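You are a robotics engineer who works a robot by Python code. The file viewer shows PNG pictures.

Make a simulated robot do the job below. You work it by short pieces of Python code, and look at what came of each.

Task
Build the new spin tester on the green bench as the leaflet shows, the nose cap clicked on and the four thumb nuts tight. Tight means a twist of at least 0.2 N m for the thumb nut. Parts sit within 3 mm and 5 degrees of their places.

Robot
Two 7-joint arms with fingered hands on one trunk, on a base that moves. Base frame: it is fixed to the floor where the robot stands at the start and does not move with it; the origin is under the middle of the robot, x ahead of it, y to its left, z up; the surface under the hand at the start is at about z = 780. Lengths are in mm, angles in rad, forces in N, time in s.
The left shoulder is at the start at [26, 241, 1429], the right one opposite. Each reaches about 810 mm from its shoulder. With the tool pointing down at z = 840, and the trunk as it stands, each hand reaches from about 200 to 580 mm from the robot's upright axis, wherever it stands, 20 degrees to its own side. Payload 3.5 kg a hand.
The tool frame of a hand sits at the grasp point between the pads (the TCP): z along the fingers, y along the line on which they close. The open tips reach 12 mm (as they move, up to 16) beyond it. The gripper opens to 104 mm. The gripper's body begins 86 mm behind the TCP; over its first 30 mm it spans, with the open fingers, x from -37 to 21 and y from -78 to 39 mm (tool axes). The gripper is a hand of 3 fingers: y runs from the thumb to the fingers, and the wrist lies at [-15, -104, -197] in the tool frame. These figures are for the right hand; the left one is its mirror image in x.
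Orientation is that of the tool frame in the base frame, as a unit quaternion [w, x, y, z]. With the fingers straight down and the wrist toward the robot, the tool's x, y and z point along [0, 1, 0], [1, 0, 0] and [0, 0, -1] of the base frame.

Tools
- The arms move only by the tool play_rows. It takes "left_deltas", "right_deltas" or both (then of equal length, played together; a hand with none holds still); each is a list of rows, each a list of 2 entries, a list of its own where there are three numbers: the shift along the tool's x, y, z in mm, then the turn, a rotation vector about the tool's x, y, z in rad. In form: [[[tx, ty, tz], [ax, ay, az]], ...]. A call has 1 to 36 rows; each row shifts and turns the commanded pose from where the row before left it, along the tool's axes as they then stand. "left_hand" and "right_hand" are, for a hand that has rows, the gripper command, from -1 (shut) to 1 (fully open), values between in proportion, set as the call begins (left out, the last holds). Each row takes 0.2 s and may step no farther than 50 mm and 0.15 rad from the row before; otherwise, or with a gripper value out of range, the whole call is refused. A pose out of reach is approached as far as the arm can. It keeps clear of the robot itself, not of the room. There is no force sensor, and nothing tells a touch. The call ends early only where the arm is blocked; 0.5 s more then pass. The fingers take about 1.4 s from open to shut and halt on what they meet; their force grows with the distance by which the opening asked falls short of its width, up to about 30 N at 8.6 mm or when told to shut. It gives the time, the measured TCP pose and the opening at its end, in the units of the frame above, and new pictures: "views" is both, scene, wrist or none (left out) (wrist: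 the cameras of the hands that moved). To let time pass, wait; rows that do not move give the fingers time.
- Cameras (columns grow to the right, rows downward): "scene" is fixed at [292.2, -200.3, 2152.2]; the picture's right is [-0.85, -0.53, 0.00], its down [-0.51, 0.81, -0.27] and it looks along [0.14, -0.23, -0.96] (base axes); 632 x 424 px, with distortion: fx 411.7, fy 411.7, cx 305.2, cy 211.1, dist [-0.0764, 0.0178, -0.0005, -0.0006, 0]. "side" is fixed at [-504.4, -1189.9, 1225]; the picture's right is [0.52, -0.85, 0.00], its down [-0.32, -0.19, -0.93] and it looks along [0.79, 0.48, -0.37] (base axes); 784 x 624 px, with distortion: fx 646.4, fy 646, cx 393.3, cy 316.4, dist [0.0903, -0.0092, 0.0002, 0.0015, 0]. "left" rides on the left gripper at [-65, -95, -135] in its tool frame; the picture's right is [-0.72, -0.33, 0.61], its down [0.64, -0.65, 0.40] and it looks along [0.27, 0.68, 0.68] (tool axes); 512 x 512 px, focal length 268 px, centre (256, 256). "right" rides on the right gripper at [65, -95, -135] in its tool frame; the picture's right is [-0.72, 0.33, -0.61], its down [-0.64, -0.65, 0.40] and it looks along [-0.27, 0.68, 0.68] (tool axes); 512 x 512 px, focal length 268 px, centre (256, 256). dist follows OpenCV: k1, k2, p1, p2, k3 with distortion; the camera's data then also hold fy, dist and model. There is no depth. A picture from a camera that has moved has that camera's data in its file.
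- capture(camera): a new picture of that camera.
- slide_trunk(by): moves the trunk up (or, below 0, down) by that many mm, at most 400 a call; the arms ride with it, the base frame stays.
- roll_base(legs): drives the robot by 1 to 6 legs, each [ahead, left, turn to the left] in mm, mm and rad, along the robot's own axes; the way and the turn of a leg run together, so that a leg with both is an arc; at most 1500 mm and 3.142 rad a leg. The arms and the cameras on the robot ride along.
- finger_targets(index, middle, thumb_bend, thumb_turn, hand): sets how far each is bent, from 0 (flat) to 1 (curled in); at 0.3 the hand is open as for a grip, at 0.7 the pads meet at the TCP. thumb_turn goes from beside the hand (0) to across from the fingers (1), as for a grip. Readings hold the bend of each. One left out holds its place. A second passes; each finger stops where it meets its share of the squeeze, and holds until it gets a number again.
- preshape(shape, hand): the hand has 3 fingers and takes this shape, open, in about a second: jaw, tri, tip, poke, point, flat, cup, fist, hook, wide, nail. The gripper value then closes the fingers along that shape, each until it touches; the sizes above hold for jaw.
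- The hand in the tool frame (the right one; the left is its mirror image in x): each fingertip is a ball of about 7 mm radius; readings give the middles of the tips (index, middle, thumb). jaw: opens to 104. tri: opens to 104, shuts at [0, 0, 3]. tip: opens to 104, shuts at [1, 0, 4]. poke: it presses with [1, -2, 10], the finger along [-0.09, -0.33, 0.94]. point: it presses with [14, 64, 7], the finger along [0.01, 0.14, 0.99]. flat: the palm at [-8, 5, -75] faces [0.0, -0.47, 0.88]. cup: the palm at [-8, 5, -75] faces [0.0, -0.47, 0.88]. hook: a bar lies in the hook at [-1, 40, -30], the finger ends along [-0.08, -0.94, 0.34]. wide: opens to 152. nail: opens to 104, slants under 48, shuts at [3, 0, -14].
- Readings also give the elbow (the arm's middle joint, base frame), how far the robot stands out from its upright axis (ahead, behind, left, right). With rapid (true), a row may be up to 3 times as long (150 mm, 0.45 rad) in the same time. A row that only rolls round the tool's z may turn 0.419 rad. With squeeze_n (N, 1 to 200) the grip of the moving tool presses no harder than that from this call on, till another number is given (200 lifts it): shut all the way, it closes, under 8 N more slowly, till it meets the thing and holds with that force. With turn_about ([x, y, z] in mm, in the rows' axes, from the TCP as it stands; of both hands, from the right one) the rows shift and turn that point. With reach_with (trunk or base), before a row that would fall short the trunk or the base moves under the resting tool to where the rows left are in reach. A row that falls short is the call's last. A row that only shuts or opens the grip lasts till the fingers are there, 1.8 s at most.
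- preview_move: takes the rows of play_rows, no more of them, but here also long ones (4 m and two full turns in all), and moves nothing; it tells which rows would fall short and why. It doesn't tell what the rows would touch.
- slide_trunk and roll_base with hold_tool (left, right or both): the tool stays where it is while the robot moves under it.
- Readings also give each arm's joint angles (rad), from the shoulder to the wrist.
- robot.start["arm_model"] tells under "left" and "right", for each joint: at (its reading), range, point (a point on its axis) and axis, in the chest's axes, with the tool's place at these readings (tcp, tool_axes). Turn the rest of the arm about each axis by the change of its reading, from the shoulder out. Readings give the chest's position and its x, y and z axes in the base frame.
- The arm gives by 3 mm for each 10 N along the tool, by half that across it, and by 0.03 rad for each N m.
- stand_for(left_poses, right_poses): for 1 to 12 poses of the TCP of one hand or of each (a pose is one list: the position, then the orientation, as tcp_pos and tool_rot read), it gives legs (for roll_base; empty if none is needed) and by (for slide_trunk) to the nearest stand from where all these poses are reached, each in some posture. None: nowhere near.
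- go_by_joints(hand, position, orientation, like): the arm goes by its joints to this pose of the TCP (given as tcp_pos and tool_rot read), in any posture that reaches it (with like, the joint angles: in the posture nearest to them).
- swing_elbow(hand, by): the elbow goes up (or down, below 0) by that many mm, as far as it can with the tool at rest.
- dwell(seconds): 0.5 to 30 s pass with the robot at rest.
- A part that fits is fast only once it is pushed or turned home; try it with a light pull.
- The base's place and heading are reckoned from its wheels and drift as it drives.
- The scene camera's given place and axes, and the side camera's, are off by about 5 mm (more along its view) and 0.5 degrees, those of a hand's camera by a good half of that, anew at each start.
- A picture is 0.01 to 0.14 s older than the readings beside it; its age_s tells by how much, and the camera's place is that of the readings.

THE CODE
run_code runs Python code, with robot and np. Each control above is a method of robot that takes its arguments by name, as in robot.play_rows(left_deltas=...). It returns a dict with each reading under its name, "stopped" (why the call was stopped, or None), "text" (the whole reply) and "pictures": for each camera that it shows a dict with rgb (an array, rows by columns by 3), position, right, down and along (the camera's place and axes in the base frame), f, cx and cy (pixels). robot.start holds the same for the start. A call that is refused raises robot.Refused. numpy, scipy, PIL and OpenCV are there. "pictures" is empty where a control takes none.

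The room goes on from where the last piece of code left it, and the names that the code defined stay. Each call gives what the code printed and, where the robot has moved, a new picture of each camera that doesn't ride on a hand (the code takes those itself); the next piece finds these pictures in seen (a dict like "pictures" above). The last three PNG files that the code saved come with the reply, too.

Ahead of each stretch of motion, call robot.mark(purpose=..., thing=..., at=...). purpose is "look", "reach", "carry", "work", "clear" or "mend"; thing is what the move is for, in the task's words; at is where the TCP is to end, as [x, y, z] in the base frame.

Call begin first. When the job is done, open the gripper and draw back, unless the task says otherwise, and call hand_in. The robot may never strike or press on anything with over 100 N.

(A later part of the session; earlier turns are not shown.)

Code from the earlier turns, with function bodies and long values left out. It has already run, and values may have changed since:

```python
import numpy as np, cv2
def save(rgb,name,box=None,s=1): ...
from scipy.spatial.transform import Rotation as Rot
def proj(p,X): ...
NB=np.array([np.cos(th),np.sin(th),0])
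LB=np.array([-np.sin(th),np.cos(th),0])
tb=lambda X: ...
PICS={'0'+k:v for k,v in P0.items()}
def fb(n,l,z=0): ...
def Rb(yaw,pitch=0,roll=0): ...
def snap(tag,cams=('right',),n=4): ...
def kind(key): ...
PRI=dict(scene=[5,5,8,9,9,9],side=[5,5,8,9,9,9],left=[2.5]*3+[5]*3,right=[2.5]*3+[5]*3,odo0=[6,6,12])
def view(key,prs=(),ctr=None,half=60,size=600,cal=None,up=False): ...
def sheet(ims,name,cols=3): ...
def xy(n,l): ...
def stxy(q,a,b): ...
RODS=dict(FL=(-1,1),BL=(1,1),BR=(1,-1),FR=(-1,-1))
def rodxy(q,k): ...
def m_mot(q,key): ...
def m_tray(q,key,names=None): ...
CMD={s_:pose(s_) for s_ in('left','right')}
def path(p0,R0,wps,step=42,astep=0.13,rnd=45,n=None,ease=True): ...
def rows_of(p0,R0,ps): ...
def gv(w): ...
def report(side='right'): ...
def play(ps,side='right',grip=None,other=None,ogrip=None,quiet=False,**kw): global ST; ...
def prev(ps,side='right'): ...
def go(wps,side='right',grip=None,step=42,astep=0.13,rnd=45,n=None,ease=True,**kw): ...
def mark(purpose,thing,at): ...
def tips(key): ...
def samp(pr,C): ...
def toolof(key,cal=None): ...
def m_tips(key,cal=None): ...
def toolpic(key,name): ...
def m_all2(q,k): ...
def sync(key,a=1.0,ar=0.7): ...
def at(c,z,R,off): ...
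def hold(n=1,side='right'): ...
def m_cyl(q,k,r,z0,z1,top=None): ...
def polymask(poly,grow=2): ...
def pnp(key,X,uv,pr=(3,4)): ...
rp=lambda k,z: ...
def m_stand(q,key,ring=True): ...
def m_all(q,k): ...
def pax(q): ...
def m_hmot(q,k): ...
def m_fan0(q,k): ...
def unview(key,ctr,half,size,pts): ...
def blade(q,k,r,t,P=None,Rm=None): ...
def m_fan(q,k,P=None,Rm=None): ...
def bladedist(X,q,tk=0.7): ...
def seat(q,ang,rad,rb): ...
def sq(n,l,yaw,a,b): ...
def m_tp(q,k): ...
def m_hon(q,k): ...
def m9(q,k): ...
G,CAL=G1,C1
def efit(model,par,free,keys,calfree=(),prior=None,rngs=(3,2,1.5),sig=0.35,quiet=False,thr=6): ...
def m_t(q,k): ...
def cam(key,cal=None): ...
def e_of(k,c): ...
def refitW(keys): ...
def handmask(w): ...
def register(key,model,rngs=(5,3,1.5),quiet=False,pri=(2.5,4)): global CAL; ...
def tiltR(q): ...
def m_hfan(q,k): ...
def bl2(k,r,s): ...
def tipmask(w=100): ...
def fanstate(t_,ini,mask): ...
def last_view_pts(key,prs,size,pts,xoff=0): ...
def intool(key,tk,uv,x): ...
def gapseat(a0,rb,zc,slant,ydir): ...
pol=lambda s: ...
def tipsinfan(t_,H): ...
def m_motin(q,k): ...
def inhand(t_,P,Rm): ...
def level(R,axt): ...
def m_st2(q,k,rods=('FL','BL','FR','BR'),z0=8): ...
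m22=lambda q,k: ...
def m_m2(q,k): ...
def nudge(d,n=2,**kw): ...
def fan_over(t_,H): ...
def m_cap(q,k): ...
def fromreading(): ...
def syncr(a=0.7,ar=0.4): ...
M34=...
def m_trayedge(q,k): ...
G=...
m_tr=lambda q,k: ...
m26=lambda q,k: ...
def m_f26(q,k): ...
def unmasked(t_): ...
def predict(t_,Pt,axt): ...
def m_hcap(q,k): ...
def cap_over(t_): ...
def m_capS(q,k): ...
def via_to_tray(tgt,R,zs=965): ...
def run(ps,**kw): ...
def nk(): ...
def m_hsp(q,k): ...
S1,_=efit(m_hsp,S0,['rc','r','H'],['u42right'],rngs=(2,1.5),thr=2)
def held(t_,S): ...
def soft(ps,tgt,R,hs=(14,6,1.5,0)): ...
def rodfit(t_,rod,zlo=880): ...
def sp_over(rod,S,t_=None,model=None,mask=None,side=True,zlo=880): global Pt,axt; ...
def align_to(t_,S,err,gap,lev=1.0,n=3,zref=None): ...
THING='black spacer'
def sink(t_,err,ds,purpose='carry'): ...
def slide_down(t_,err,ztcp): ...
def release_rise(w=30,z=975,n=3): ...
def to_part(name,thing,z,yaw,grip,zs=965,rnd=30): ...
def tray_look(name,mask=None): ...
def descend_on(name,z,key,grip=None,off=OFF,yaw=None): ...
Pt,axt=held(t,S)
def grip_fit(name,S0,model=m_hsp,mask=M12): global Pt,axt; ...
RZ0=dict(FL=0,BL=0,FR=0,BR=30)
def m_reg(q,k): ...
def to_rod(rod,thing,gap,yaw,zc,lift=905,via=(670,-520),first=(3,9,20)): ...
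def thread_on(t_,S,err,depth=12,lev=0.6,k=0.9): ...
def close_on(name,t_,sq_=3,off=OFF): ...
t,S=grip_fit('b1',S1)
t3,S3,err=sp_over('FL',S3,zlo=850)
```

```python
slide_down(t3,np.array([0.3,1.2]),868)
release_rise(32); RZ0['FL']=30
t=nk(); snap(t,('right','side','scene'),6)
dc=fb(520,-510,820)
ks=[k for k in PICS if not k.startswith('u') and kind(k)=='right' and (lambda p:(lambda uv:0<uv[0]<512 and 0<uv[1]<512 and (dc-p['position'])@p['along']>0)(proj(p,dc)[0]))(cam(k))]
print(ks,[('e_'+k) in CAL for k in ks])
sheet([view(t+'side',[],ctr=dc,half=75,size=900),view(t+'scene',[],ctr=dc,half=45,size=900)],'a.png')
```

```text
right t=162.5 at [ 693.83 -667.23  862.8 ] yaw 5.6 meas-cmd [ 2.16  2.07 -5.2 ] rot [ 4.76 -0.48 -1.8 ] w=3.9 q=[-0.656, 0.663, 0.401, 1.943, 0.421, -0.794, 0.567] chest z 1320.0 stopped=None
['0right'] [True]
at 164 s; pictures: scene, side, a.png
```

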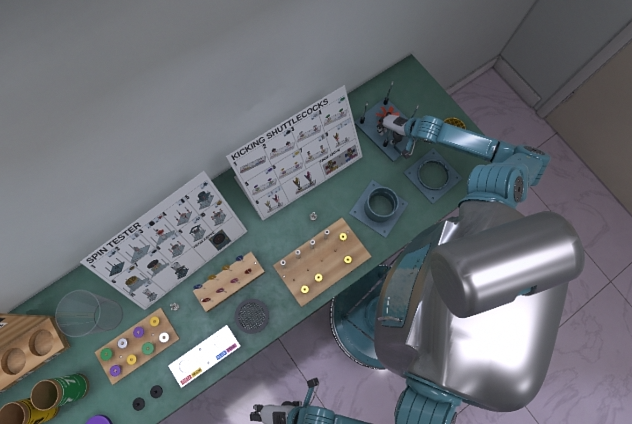

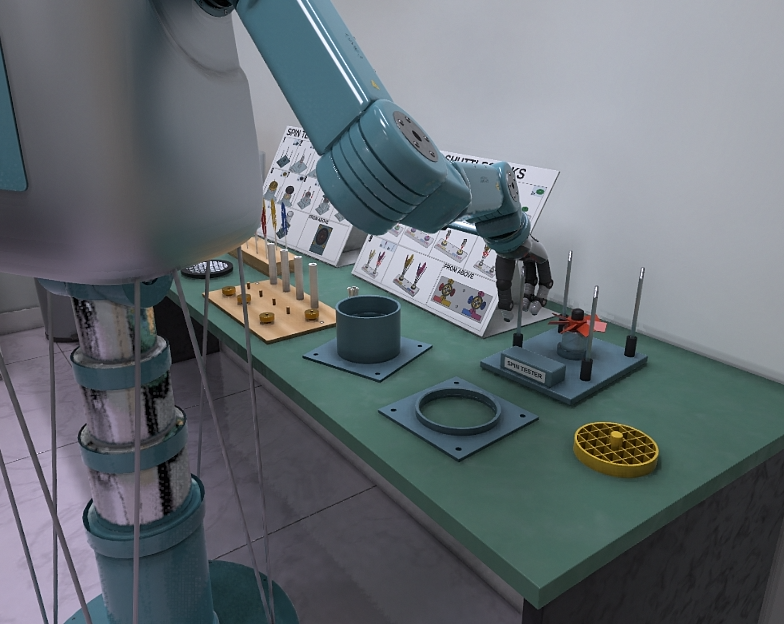

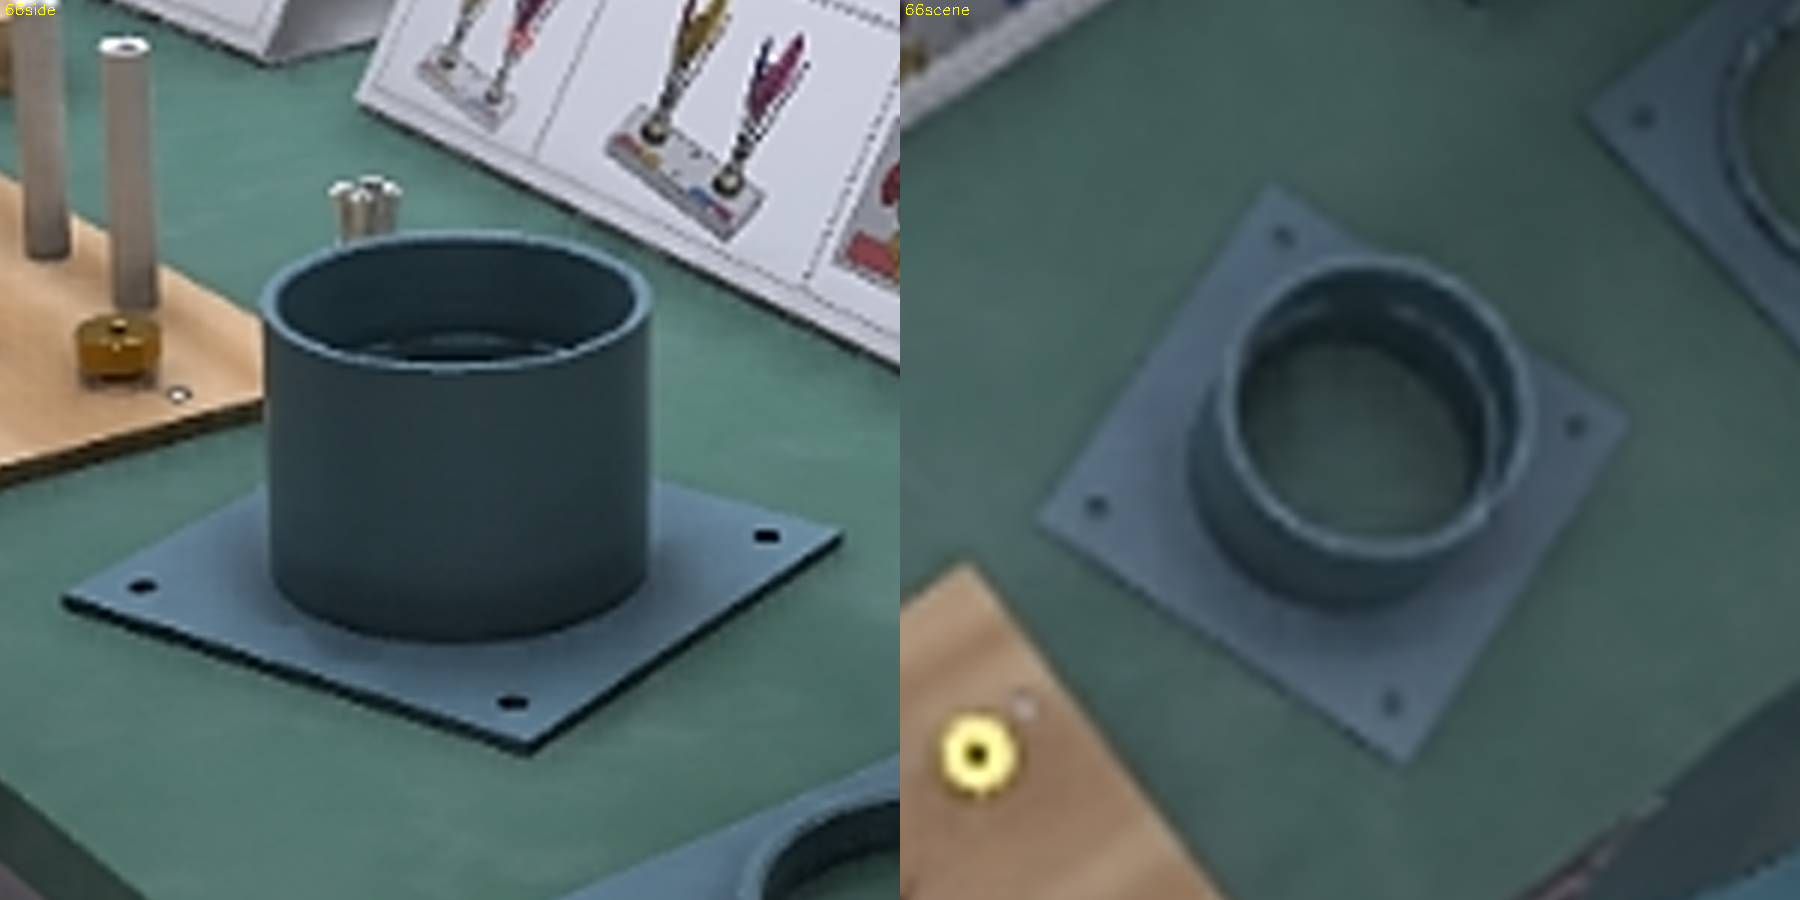

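```python
_samp1=samp
def samp(pr,C):
    if pr[0]=='p': return pr[1],pr[2]
    return _samp1(pr,C)
BF=np.array([NB,LB,[0,0,1.]]).T   # bench -> base
def ppose(q):
    R=Rot.from_rotvec([-q['tl']/1000,q['tn']/1000,0]).as_matrix()@Rot.from_euler('z',q['yaw'],degrees=True).as_matrix()
    return fb(q['pn'],q['pl'],q['pz']),BF@R
def unpose(P,R):
    Rr=BF.T@R; a=Rr[:,2]; v=np.cross([0,0,1.],a); s=np.linalg.norm(v); v=v*(np.arcsin(s)/s if s>1e-9 else 1)
    Z=Rot.from_rotvec(v).as_matrix().T@Rr; p=tb(P)
    return dict(pn=p[0],pl=p[1],pz=p[2],yaw=np.degrees(np.arctan2(Z[1,0],Z[0,0])),tn=v[1]*1000,tl=-v[0]*1000)
def ring(cx,cy,z,r,n,a0=0,a1=360):
    a=np.radians(np.linspace(a0,a1,n,endpoint=(a1-a0<360))); return np.c_[cx+r*np.cos(a),cy+r*np.sin(a),0*a+z],np.c_[-np.sin(a),np.cos(a),0*a]
def seg(A,B,n,m=0.04):
    A,B=np.array(A,float),np.array(B,float); u=np.linspace(m,1-m,n)[:,None]; return A+u*(B-A),np.tile((B-A)/np.linalg.norm(B-A),(n,1))
def sil(Cl,r0,z0,r1,z1,n,cx=0,cy=0):
    d=Cl[:2]-[cx,cy]; D=np.linalg.norm(d); a=np.arctan2(d[1],d[0]); rc=r0+(r1-r0)*(Cl[2]-z0)/(z1-z0); o=[]
    if D<=abs(rc)+1: D=abs(rc)+1
    for s in(1,-1):
        b=a+s*np.arccos(rc/D); e=np.array([np.cos(b),np.sin(b)])
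        o.append(seg([*(r0*e+[cx,cy]),z0],[*(r1*e+[cx,cy]),z1],n,0.08))
    return o
def hid(X,Cl,r,z0,z1,cx=0,cy=0,eps=1.0):
    """is the ray from X to the camera inside the solid cylinder somewhere"""
    d=Cl-X; L=np.linalg.norm(d,axis=1,keepdims=True); s=np.r_[np.arange(eps,260,1.0)][None,:,None]
    Q=X[:,None]+d[:,None]/L[:,None]*s
    return (((Q[...,0]-cx)**2+(Q[...,1]-cy)**2<r*r)&(Q[...,2]>z0)&(Q[...,2]<z1)).any(1)
def plate_pts(q,Cl):
    c=[(a*q['w'],b*q['w']) for a,b in RODS.values()]
    o=[seg([*c[i],q['t']],[*c[(i+1)%4],q['t']],22) for i in range(4)]
    o+=[ring(a*q['hs'],b*q['hs'],q['t'],q['hr'],12) for a,b in RODS.values()]
    return o
def duct_pts(q,Cl):
    a=np.degrees(np.arctan2(Cl[1],Cl[0])); da=np.degrees(np.arccos(min(1,q['ro']/np.linalg.norm(Cl[:2]))))-8
    A=plate_pts(q,Cl); B=[ring(0,0,q['H'],q['ro'],48),ring(0,0,q['H'],q['ri'],48),ring(0,0,q['t'],q['ro'],18,a-da,a+da)]+sil(Cl,q['ro'],q['t'],q['ro'],q['H'],10)
    return A,B,lambda X:hid(X,Cl,q['ro']+2.5,q['t'],q['H']+2)
VIS={}
def mk(fn):
    def m(q,k):
        P,R=ppose(q); Cl=R.T@(cam(k,q.get('_cal'))['position']-P); A,B,h=fn(q,Cl)
        cat=lambda L,i:np.concatenate([x[i] for x in L]) if L else np.zeros((0,3))
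        XA,TA=cat(A,0),cat(A,1)
        if (fn.__name__,k) not in VIS: VIS[fn.__name__,k]=~h(XA) if len(XA) else np.zeros(0,bool)
        v=VIS[fn.__name__,k]; X=np.r_[XA[v],cat(B,0)]; T=np.r_[TA[v],cat(B,1)]
        return [('p',X@R.T+P,T@R.T)]
    return m
m_duct=mk(duct_pts)
D=dict(pn=520,pl=-510,pz=784.2,yaw=19.5,tn=0,tl=0,w=74.8,t=4.3,hs=59.84,hr=3.68,ro=51,ri=47,H=80)
D,_=efit(m_duct,D,['pn','pl','yaw','ro','ri','H'],['66side','66scene'],rngs=(5,3,2))
VIS.clear()
D,_=efit(m_duct,D,['pn','pl','yaw','ro','ri','H','w','t','hr','hs'],['66side','66scene'],rngs=(2,1.5,1))
sheet([view('66side',m_duct(D,'66side'),ctr=dc,half=75,size=900),view('66scene',m_duct(D,'66scene'),ctr=dc,half=45,size=900)],'a.png')
```

```text
pn=521.02(0.13)  pl=-512.59(0.14)  yaw=19.42(0.15)  ro=50.20(0.16)  ri=46.62(0.20)  H=79.31(0.16)
    66side 235/235 med 0.16;    66scene 260/260 med 0.25;
pn=521.30(0.14)  pl=-512.11(0.17)  yaw=19.43(0.14)  ro=50.62(0.14)  ri=46.55(0.20)  H=79.43(0.16)  w=74.73(0.16)  t=3.82(0.14)  hr=3.59(0.20)  hs=59.84(0.19)
    66side 235/235 med 0.12;    66scene 261/261 med 0.22;
at 164 s; pictures: a.png
```

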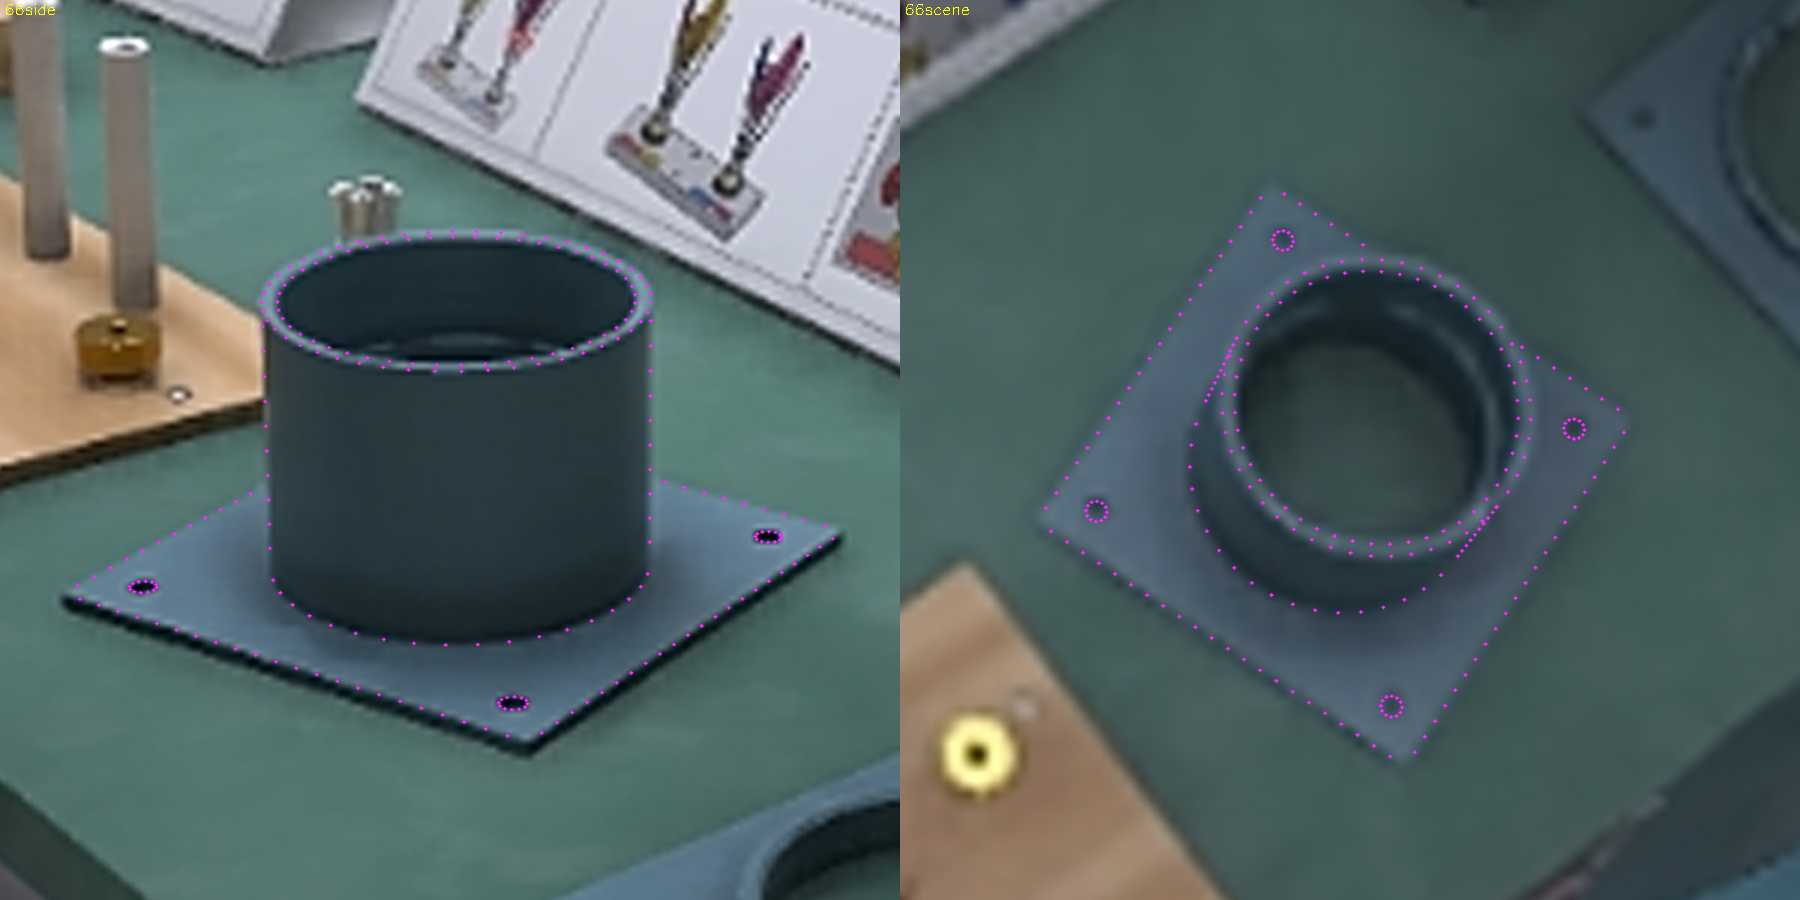

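```python
syncr(0.7,0.4)
p0,R0=CMD['right']; Rd=Rb(D['yaw']); OFFW=(-1.3,0)
tg=at(xy(D['pn'],D['pl']),885,Rd,OFFW)
w=[(np.r_[p0[:2],985],R0),(fb(610,-590,950),Rb(14)),(tg+[0,0,14],Rd)]
ps=soft(path(p0,R0,w,step=46,rnd=30),tg,Rd,(6,1.5,0))
print(len(ps),prev(ps))
Rs=Rb(G['syaw']); ts=at(xy(G['sn'],G['sl']),1020,Rs,OFFW)
ps2=[(tg-[0,0,30],Rd)]+path(tg-[0,0,30],Rd,[(tg,Rd),(fb(590,-600,985),Rb(14)),(fb(660,-670,1035),Rb(9)),(ts+[0,0,15],Rs),(ts,Rs)],step=46)+[(ts-[0,0,125],Rs)]
print(len(ps2),prev(ps+ps2))
```

```text
13 every row is in reach
right fingertips at the last pose, as now bent (base frame): [[309.0, -669.0, 879.0], [308.0, -686.0, 879.0], [262.0, -672.0, 880.0]]
13 right hand would fall short: row 17, 18, 19, 20, 21, 22 (row 17: joint 4 at its end (1 is at the shoulder); short by 41.0 mm and 0.035 rad; another posture of the arm reaches the last pose; with reach_with the robot looks for a place from which the rows are in reach)
right fingertips at the last pose, as now bent (base frame): [[445.0, -962.0, 889.0], [440.0, -978.0, 889.0], [399.0, -954.0, 890.0]]
at 164 s; pictures: scene, side
```

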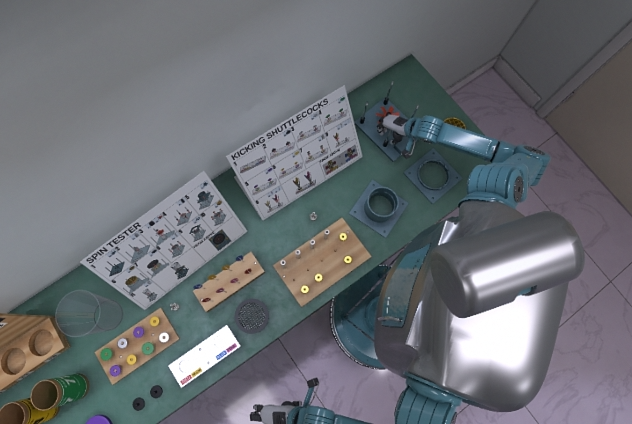

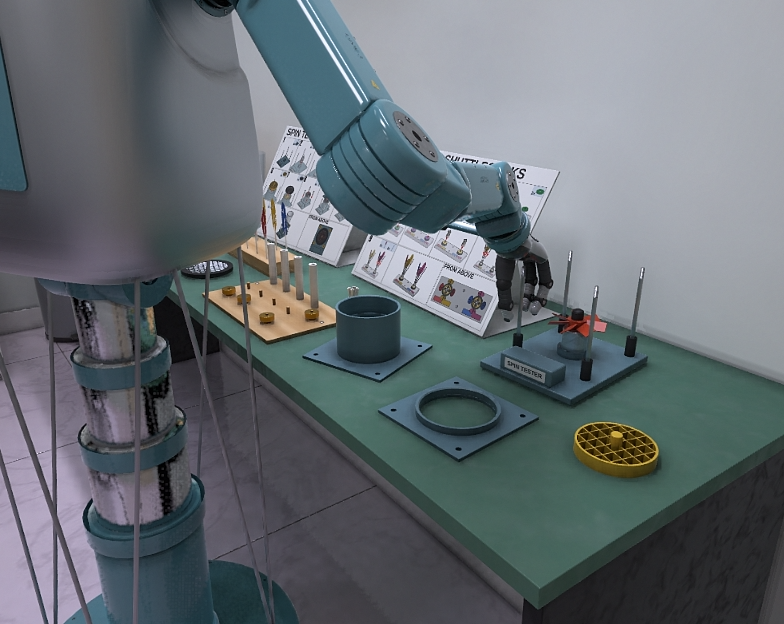

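```python
p0,R0=CMD['right']; mark('clear','black spacer',p0+[0,0,100])
ST=robot.slide_trunk(by=100); print(ST['text'][:200])
CMD['right']=(p0+[0,0,100],R0); CMD['left']=(CMD['left'][0]+[0,0,100],CMD['left'][1]); report()
syncr(0.7,0.4); p0,R0=CMD['right']
w=[(fb(640,-620,965),Rb(12)),(tg+[0,0,40],Rd),(tg+[0,0,14],Rd)]
ps=soft(path(p0,R0,w,step=46,rnd=40),tg,Rd,(6,1.5,0))
ps2=[(tg-[0,0,30],Rd)]+path(tg-[0,0,30],Rd,[(tg,Rd),(fb(590,-600,985),Rb(14)),(fb(660,-670,1035),Rb(9)),(ts+[0,0,15],Rs),(ts,Rs)],step=46)+[(ts-[0,0,125],Rs)]
print(len(ps),len(ps2),prev(ps+ps2))
```

```text
clock: 165.9
left_tcp_pos: [245.5, 16.7, 1027.1]
left_tool_rot: [0.001, 0.428, 0.904, 0.001]
left_width: 103.4
left_shape: jaw
left_bend: [0.3, 0.3, 0.3, 0.97]
left_fingertips: [[-6.4, 58.4, 3.7], [12
right t=165.9 at [ 693.54 -668.33  963.3 ] yaw 5.6 meas-cmd [ 2.09 -0.2  -3.58] rot [ 3.2  -0.59 -1.85] w=31.1 q=[-0.579, 0.559, 0.438, 1.92, 0.442, -0.869, 0.403] chest z 1419.9 stopped=None
11 13 every row is in reach
right fingertips at the last pose, as now bent (base frame): [[446.0, -961.0, 889.0], [441.0, -978.0, 889.0], [399.0, -954.0, 890.0]]
at 166 s; pictures: scene, side
```

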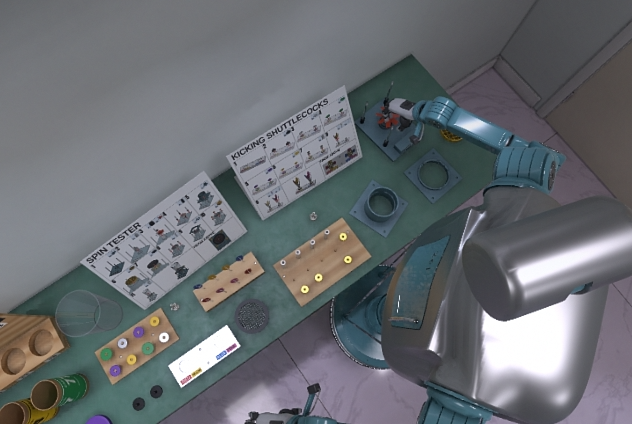

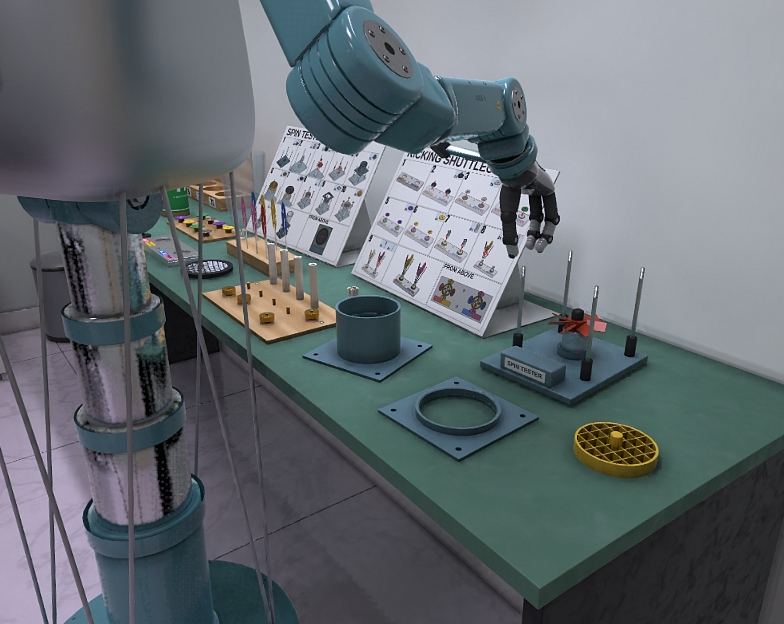

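```python
t=nk(); snap(t,('right','side','scene'),4); PICS[t+'right']['mask']=M34; register(t+'right',m_reg); T67=t
sync(t+'right',1,0.7); p0,R0=CMD['right']
ps=soft(path(p0,R0,w,step=46,rnd=40),tg,Rd,(6,1.5,0))
THING='duct'; mark('reach',THING,tg); run(ps,grip=1)
ST=robot.preshape(shape='wide',hand='right'); report(); print(ST['right_fingertips'])
t=nk(); snap(t,('right','side'),4)
VIS.clear(); save(view(t+'right',m_duct(D,t+'right'),ctr=(256,256),half=256,size=1024),'a.png')
```

```text
67right 117/164 med 0.15;
e [-1.34  0.51  0.51  1.13 -0.1   1.38] tcp [ 692.38 -668.62  966.79]
right t=168.4 at [ 523.73 -509.34  882.7 ] yaw 19.5 meas-cmd [ 2.86  1.54 -2.3 ] rot [ 2.85 -3.45  1.9 ] w=96.4 q=[-0.689, 0.215, -0.031, 2.039, -0.173, -0.723, 0.527] chest z 1421.1 stopped=None
right t=169.3 at [ 523.71 -509.57  882.8 ] yaw 19.5 meas-cmd [ 2.85  1.32 -2.2 ] rot [ 2.85 -3.45  1.9 ] w=149.7 q=[-0.689, 0.215, -0.031, 2.039, -0.171, -0.723, 0.525] chest z 1421.1 stopped=None
[[5.7, 81.8, -12.7], [-11.5, 80.6, -11.2], [1.4, -82.5, -14.4]]
at 169 s; pictures: scene, side, a.png
```

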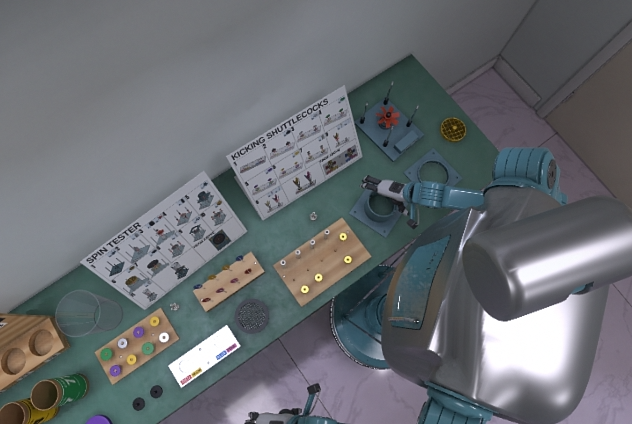

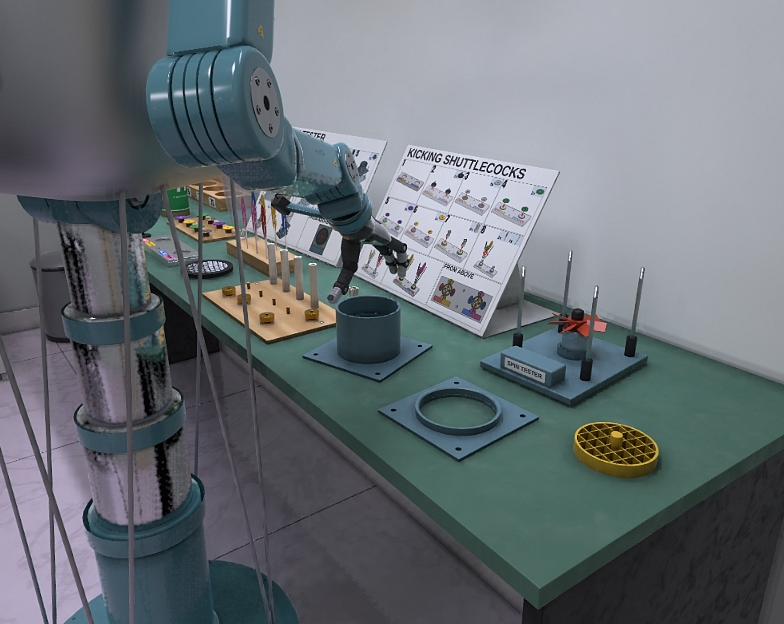

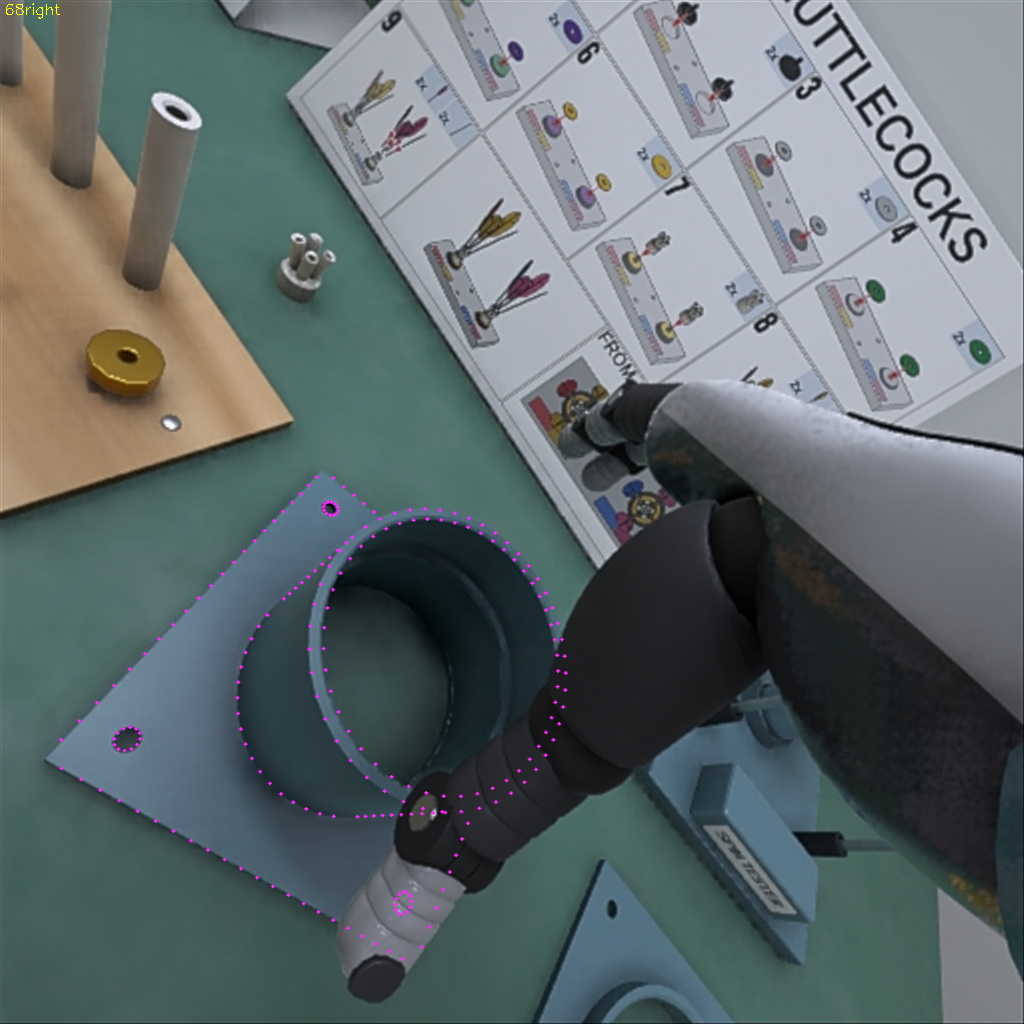

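```python
MW=polymask([(550,420),(640,370),(740,372),(850,405),(1024,450),(1024,990),(880,860),(770,690),(640,790),(510,870),(420,1010),(330,1010),(330,920),(395,810),(430,765),(530,700),(560,620),(610,540),(575,490)])
PICS[t+'right']['mask']=MW; T68=t
def m_all(q,k):
    o=m_duct(q,k)
    if kind(k)=='right': o=o+m_tr(G,k)+m_tp(G,k)
    return o
PRI['e_'+t+'right']=[2.5]*3+[4]*3
D,CAL=efit(m_all,D,['pn','pl','yaw','ro','ri','H','w','t','hr'],[t+'right','66side','66scene'],calfree=['e_'+t+'right'],rngs=(3,2,1.5,1))
print(CAL['e_'+t+'right'],tb(toolof(t+'right')[0]))
p=cam(t+'right'); P,R=ppose(D)
# ledge: try a few heights
pr=[('c',*P[:2],P[2]+h,D['ri'],'far',30) for h in (45,50,55)]
sheet([view(t+'right',m_duct(D,t+'right'),ctr=(160,345),half=150,size=950),view(t+'right',pr,ctr=(215,315),half=75,size=950)],'a.png')
```

```text
pn=520.87(0.09)  pl=-512.26(0.11)  yaw=19.57(0.07)  ro=50.89(0.08)  ri=47.02(0.10)  H=79.77(0.13)  w=74.95(0.08)  t=4.05(0.12)  hr=3.71(0.11)
    68right 310/771 med 0.21;    66side 234/235 med 0.12;    66scene 260/260 med 0.24;
[ 0.78 -0.78 -2.22  2.84 -0.95 -2.14] [ 521.39 -510.28  888.15]
at 169 s; pictures: a.png
```

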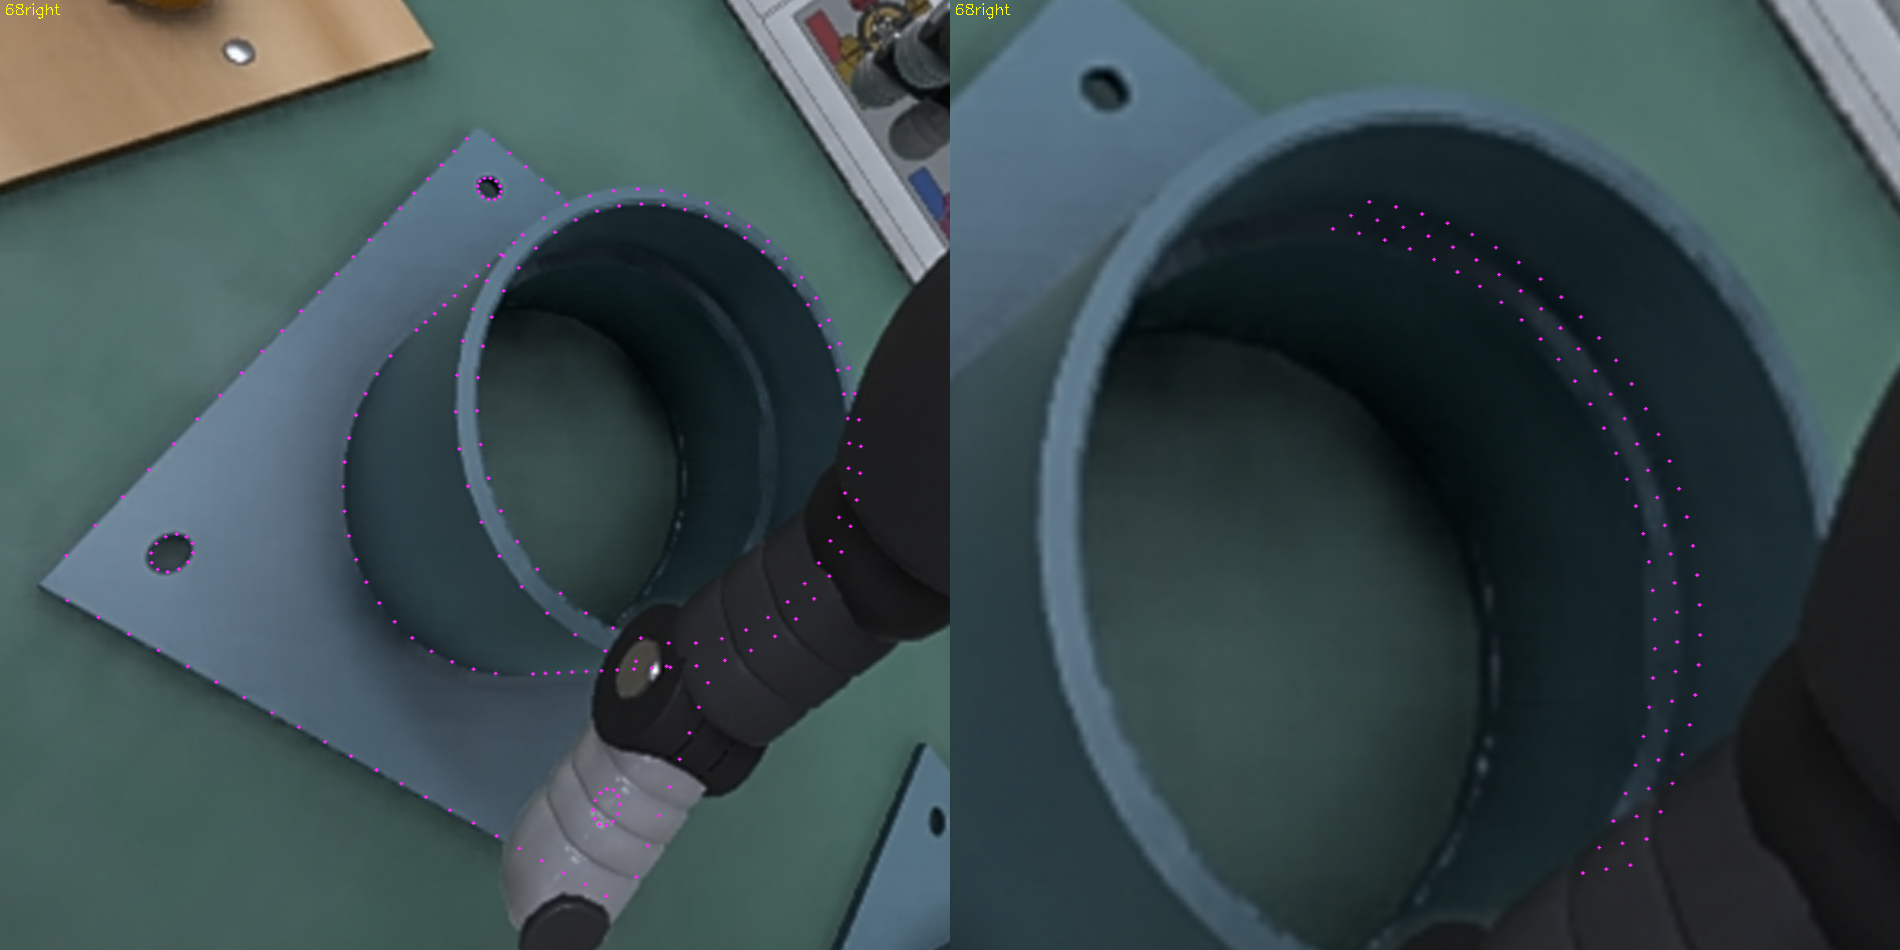

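```python
sync(t+'right',1,0.8); p0,R0=CMD['right']; Rd=Rb(D['yaw'])
tgt=at(xy(D['pn'],D['pl']),854,Rd,OFFW); h=p0[2]-tgt[2]; d=np.r_[(p0-tgt)[:2],0]
mark('reach',THING,tgt)
play([(tgt+[0,0,h*f]+d*g,Rd) for f,g in((0.75,0.35),(0.42,0),(0.14,0),(0,0))],grip=2*122/152-1)
print(ST['right_fingertips'])
t=nk(); snap(t,('right',),3); PICS[t+'right']['mask']=MW
register(t+'right',lambda q,k:m_all(D,k))
T,R=toolof(t+'right'); P,Rp=ppose(D); print(R.T@(P-T),Rot.from_matrix(R.T@Rd).as_rotvec()*1000)
save(view(t+'right',m_duct(D,t+'right'),ctr=(256,256),half=256,size=1024),'a.png')
```

```text
right t=170.7 at [ 521.88 -510.12  848.5 ] yaw 19.5 meas-cmd [ 1.45  0.92 -5.5 ] rot [ 2.04 -5.28 -0.62] w=123.7 q=[-0.649, 0.229, -0.073, 1.897, -0.241, -0.63, 0.618] chest z 1420.6 stopped=None
[[6.9, 68.5, -2.0], [-11.2, 67.5, -1.8], [0.2, -69.8, -4.0]]

    69right 289/770 med 0.24;
e [ 0.12 -0.56 -1.37  2.63 -0.88 -0.94] tcp [ 518.74 -510.27  853.75]
[-2.48  1.23 69.55] [ 1.65  1.61 -0.97]
at 171 s; pictures: scene, side, a.png
```

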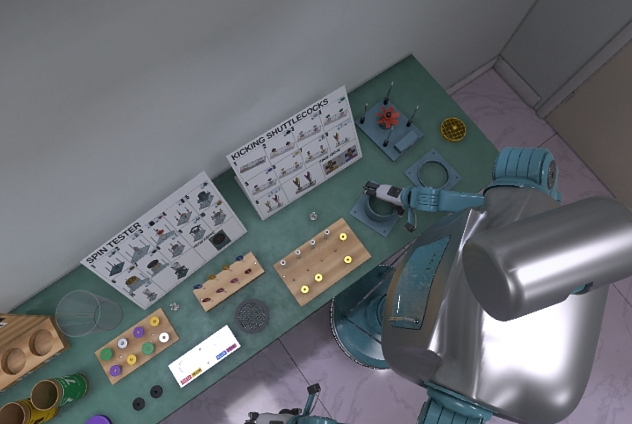

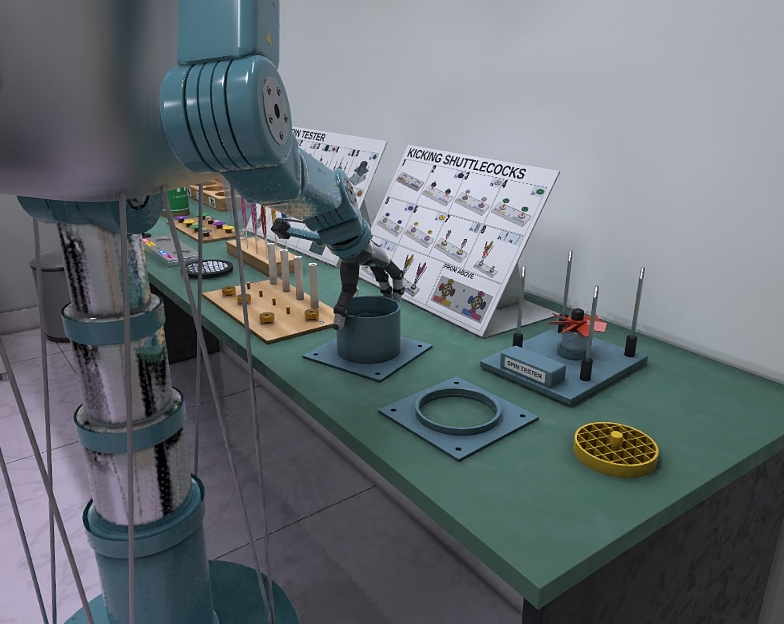

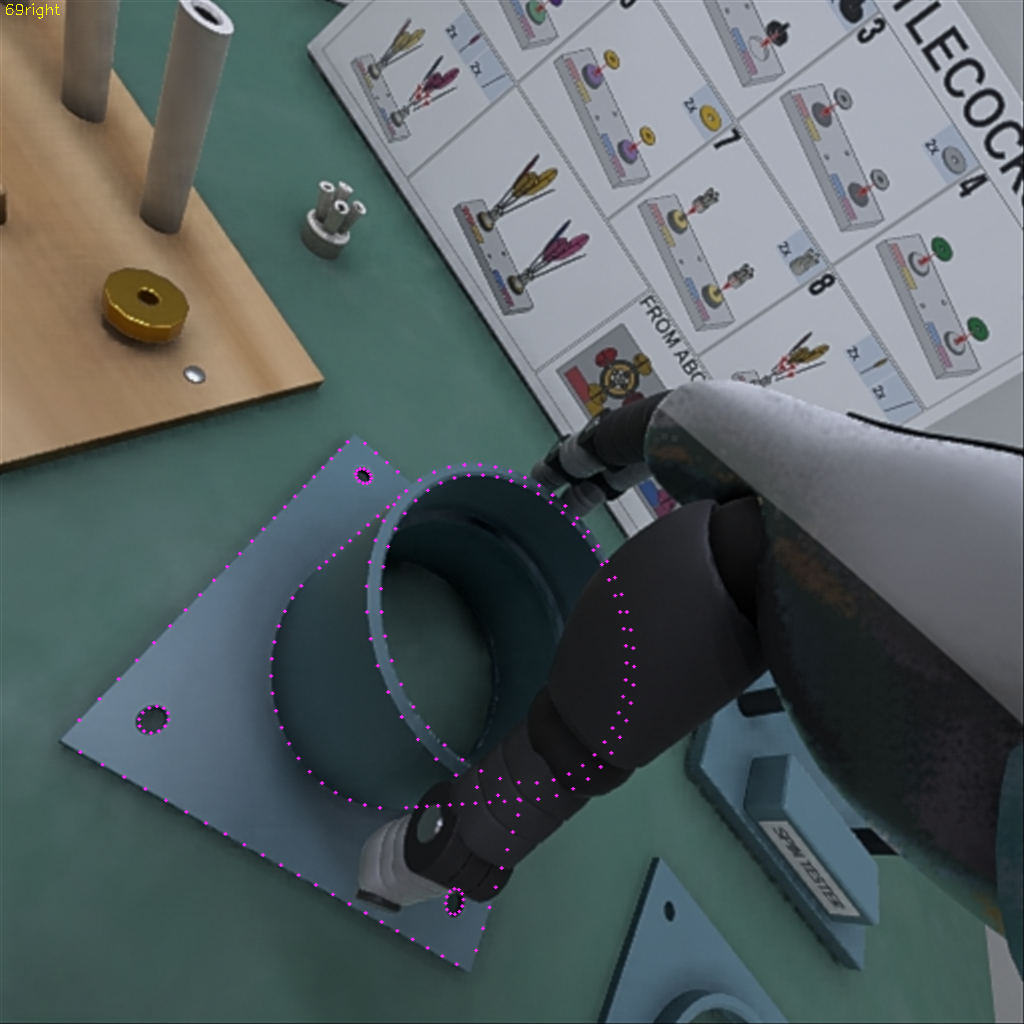

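```python
sync(t+'right',1,0.8)
play(hold(1),grip=-1,squeeze_n=7.5); print(ST['right_fingertips'],ST['right_bend'])
```

```text
right t=172.2 at [ 522.17 -509.24  849.8 ] yaw 19.5 meas-cmd [ 3.43  1.03 -3.95] rot [ 3.62 -1.78  0.16] w=104.3 q=[-0.649, 0.229, -0.073, 1.899, -0.239, -0.634, 0.616] chest z 1420.6 stopped=None
[[7.0, 58.6, 3.4], [-10.9, 54.5, 3.9], [0.2, -59.0, 3.1]] [0.32, 0.33, 0.34, 0.97]
at 172 s; pictures: scene, side
```

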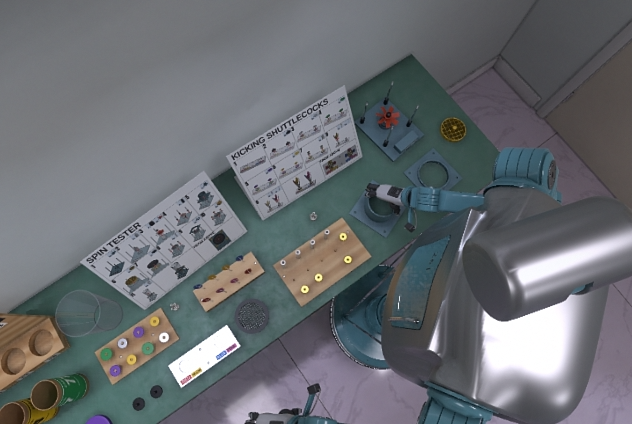

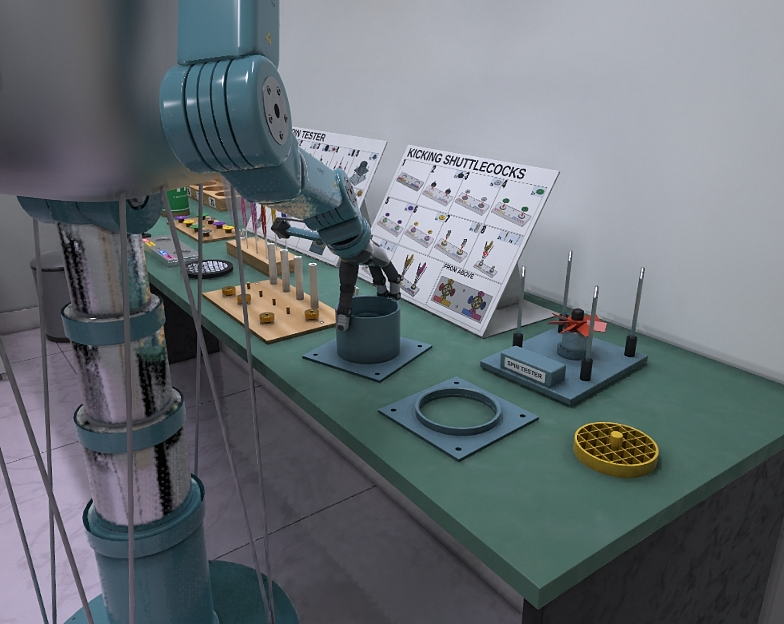

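```python
t=nk(); snap(t,('right','side'),3)
save(view(t+'right',m_duct(D,t+'right'),ctr=(256,256),half=256,size=1024),'a.png')
save(view(t+'side',[],ctr=dc+[0,0,40],half=75,size=900),'b.png')
```

```text
at 172 s; pictures: a.png, b.png
```

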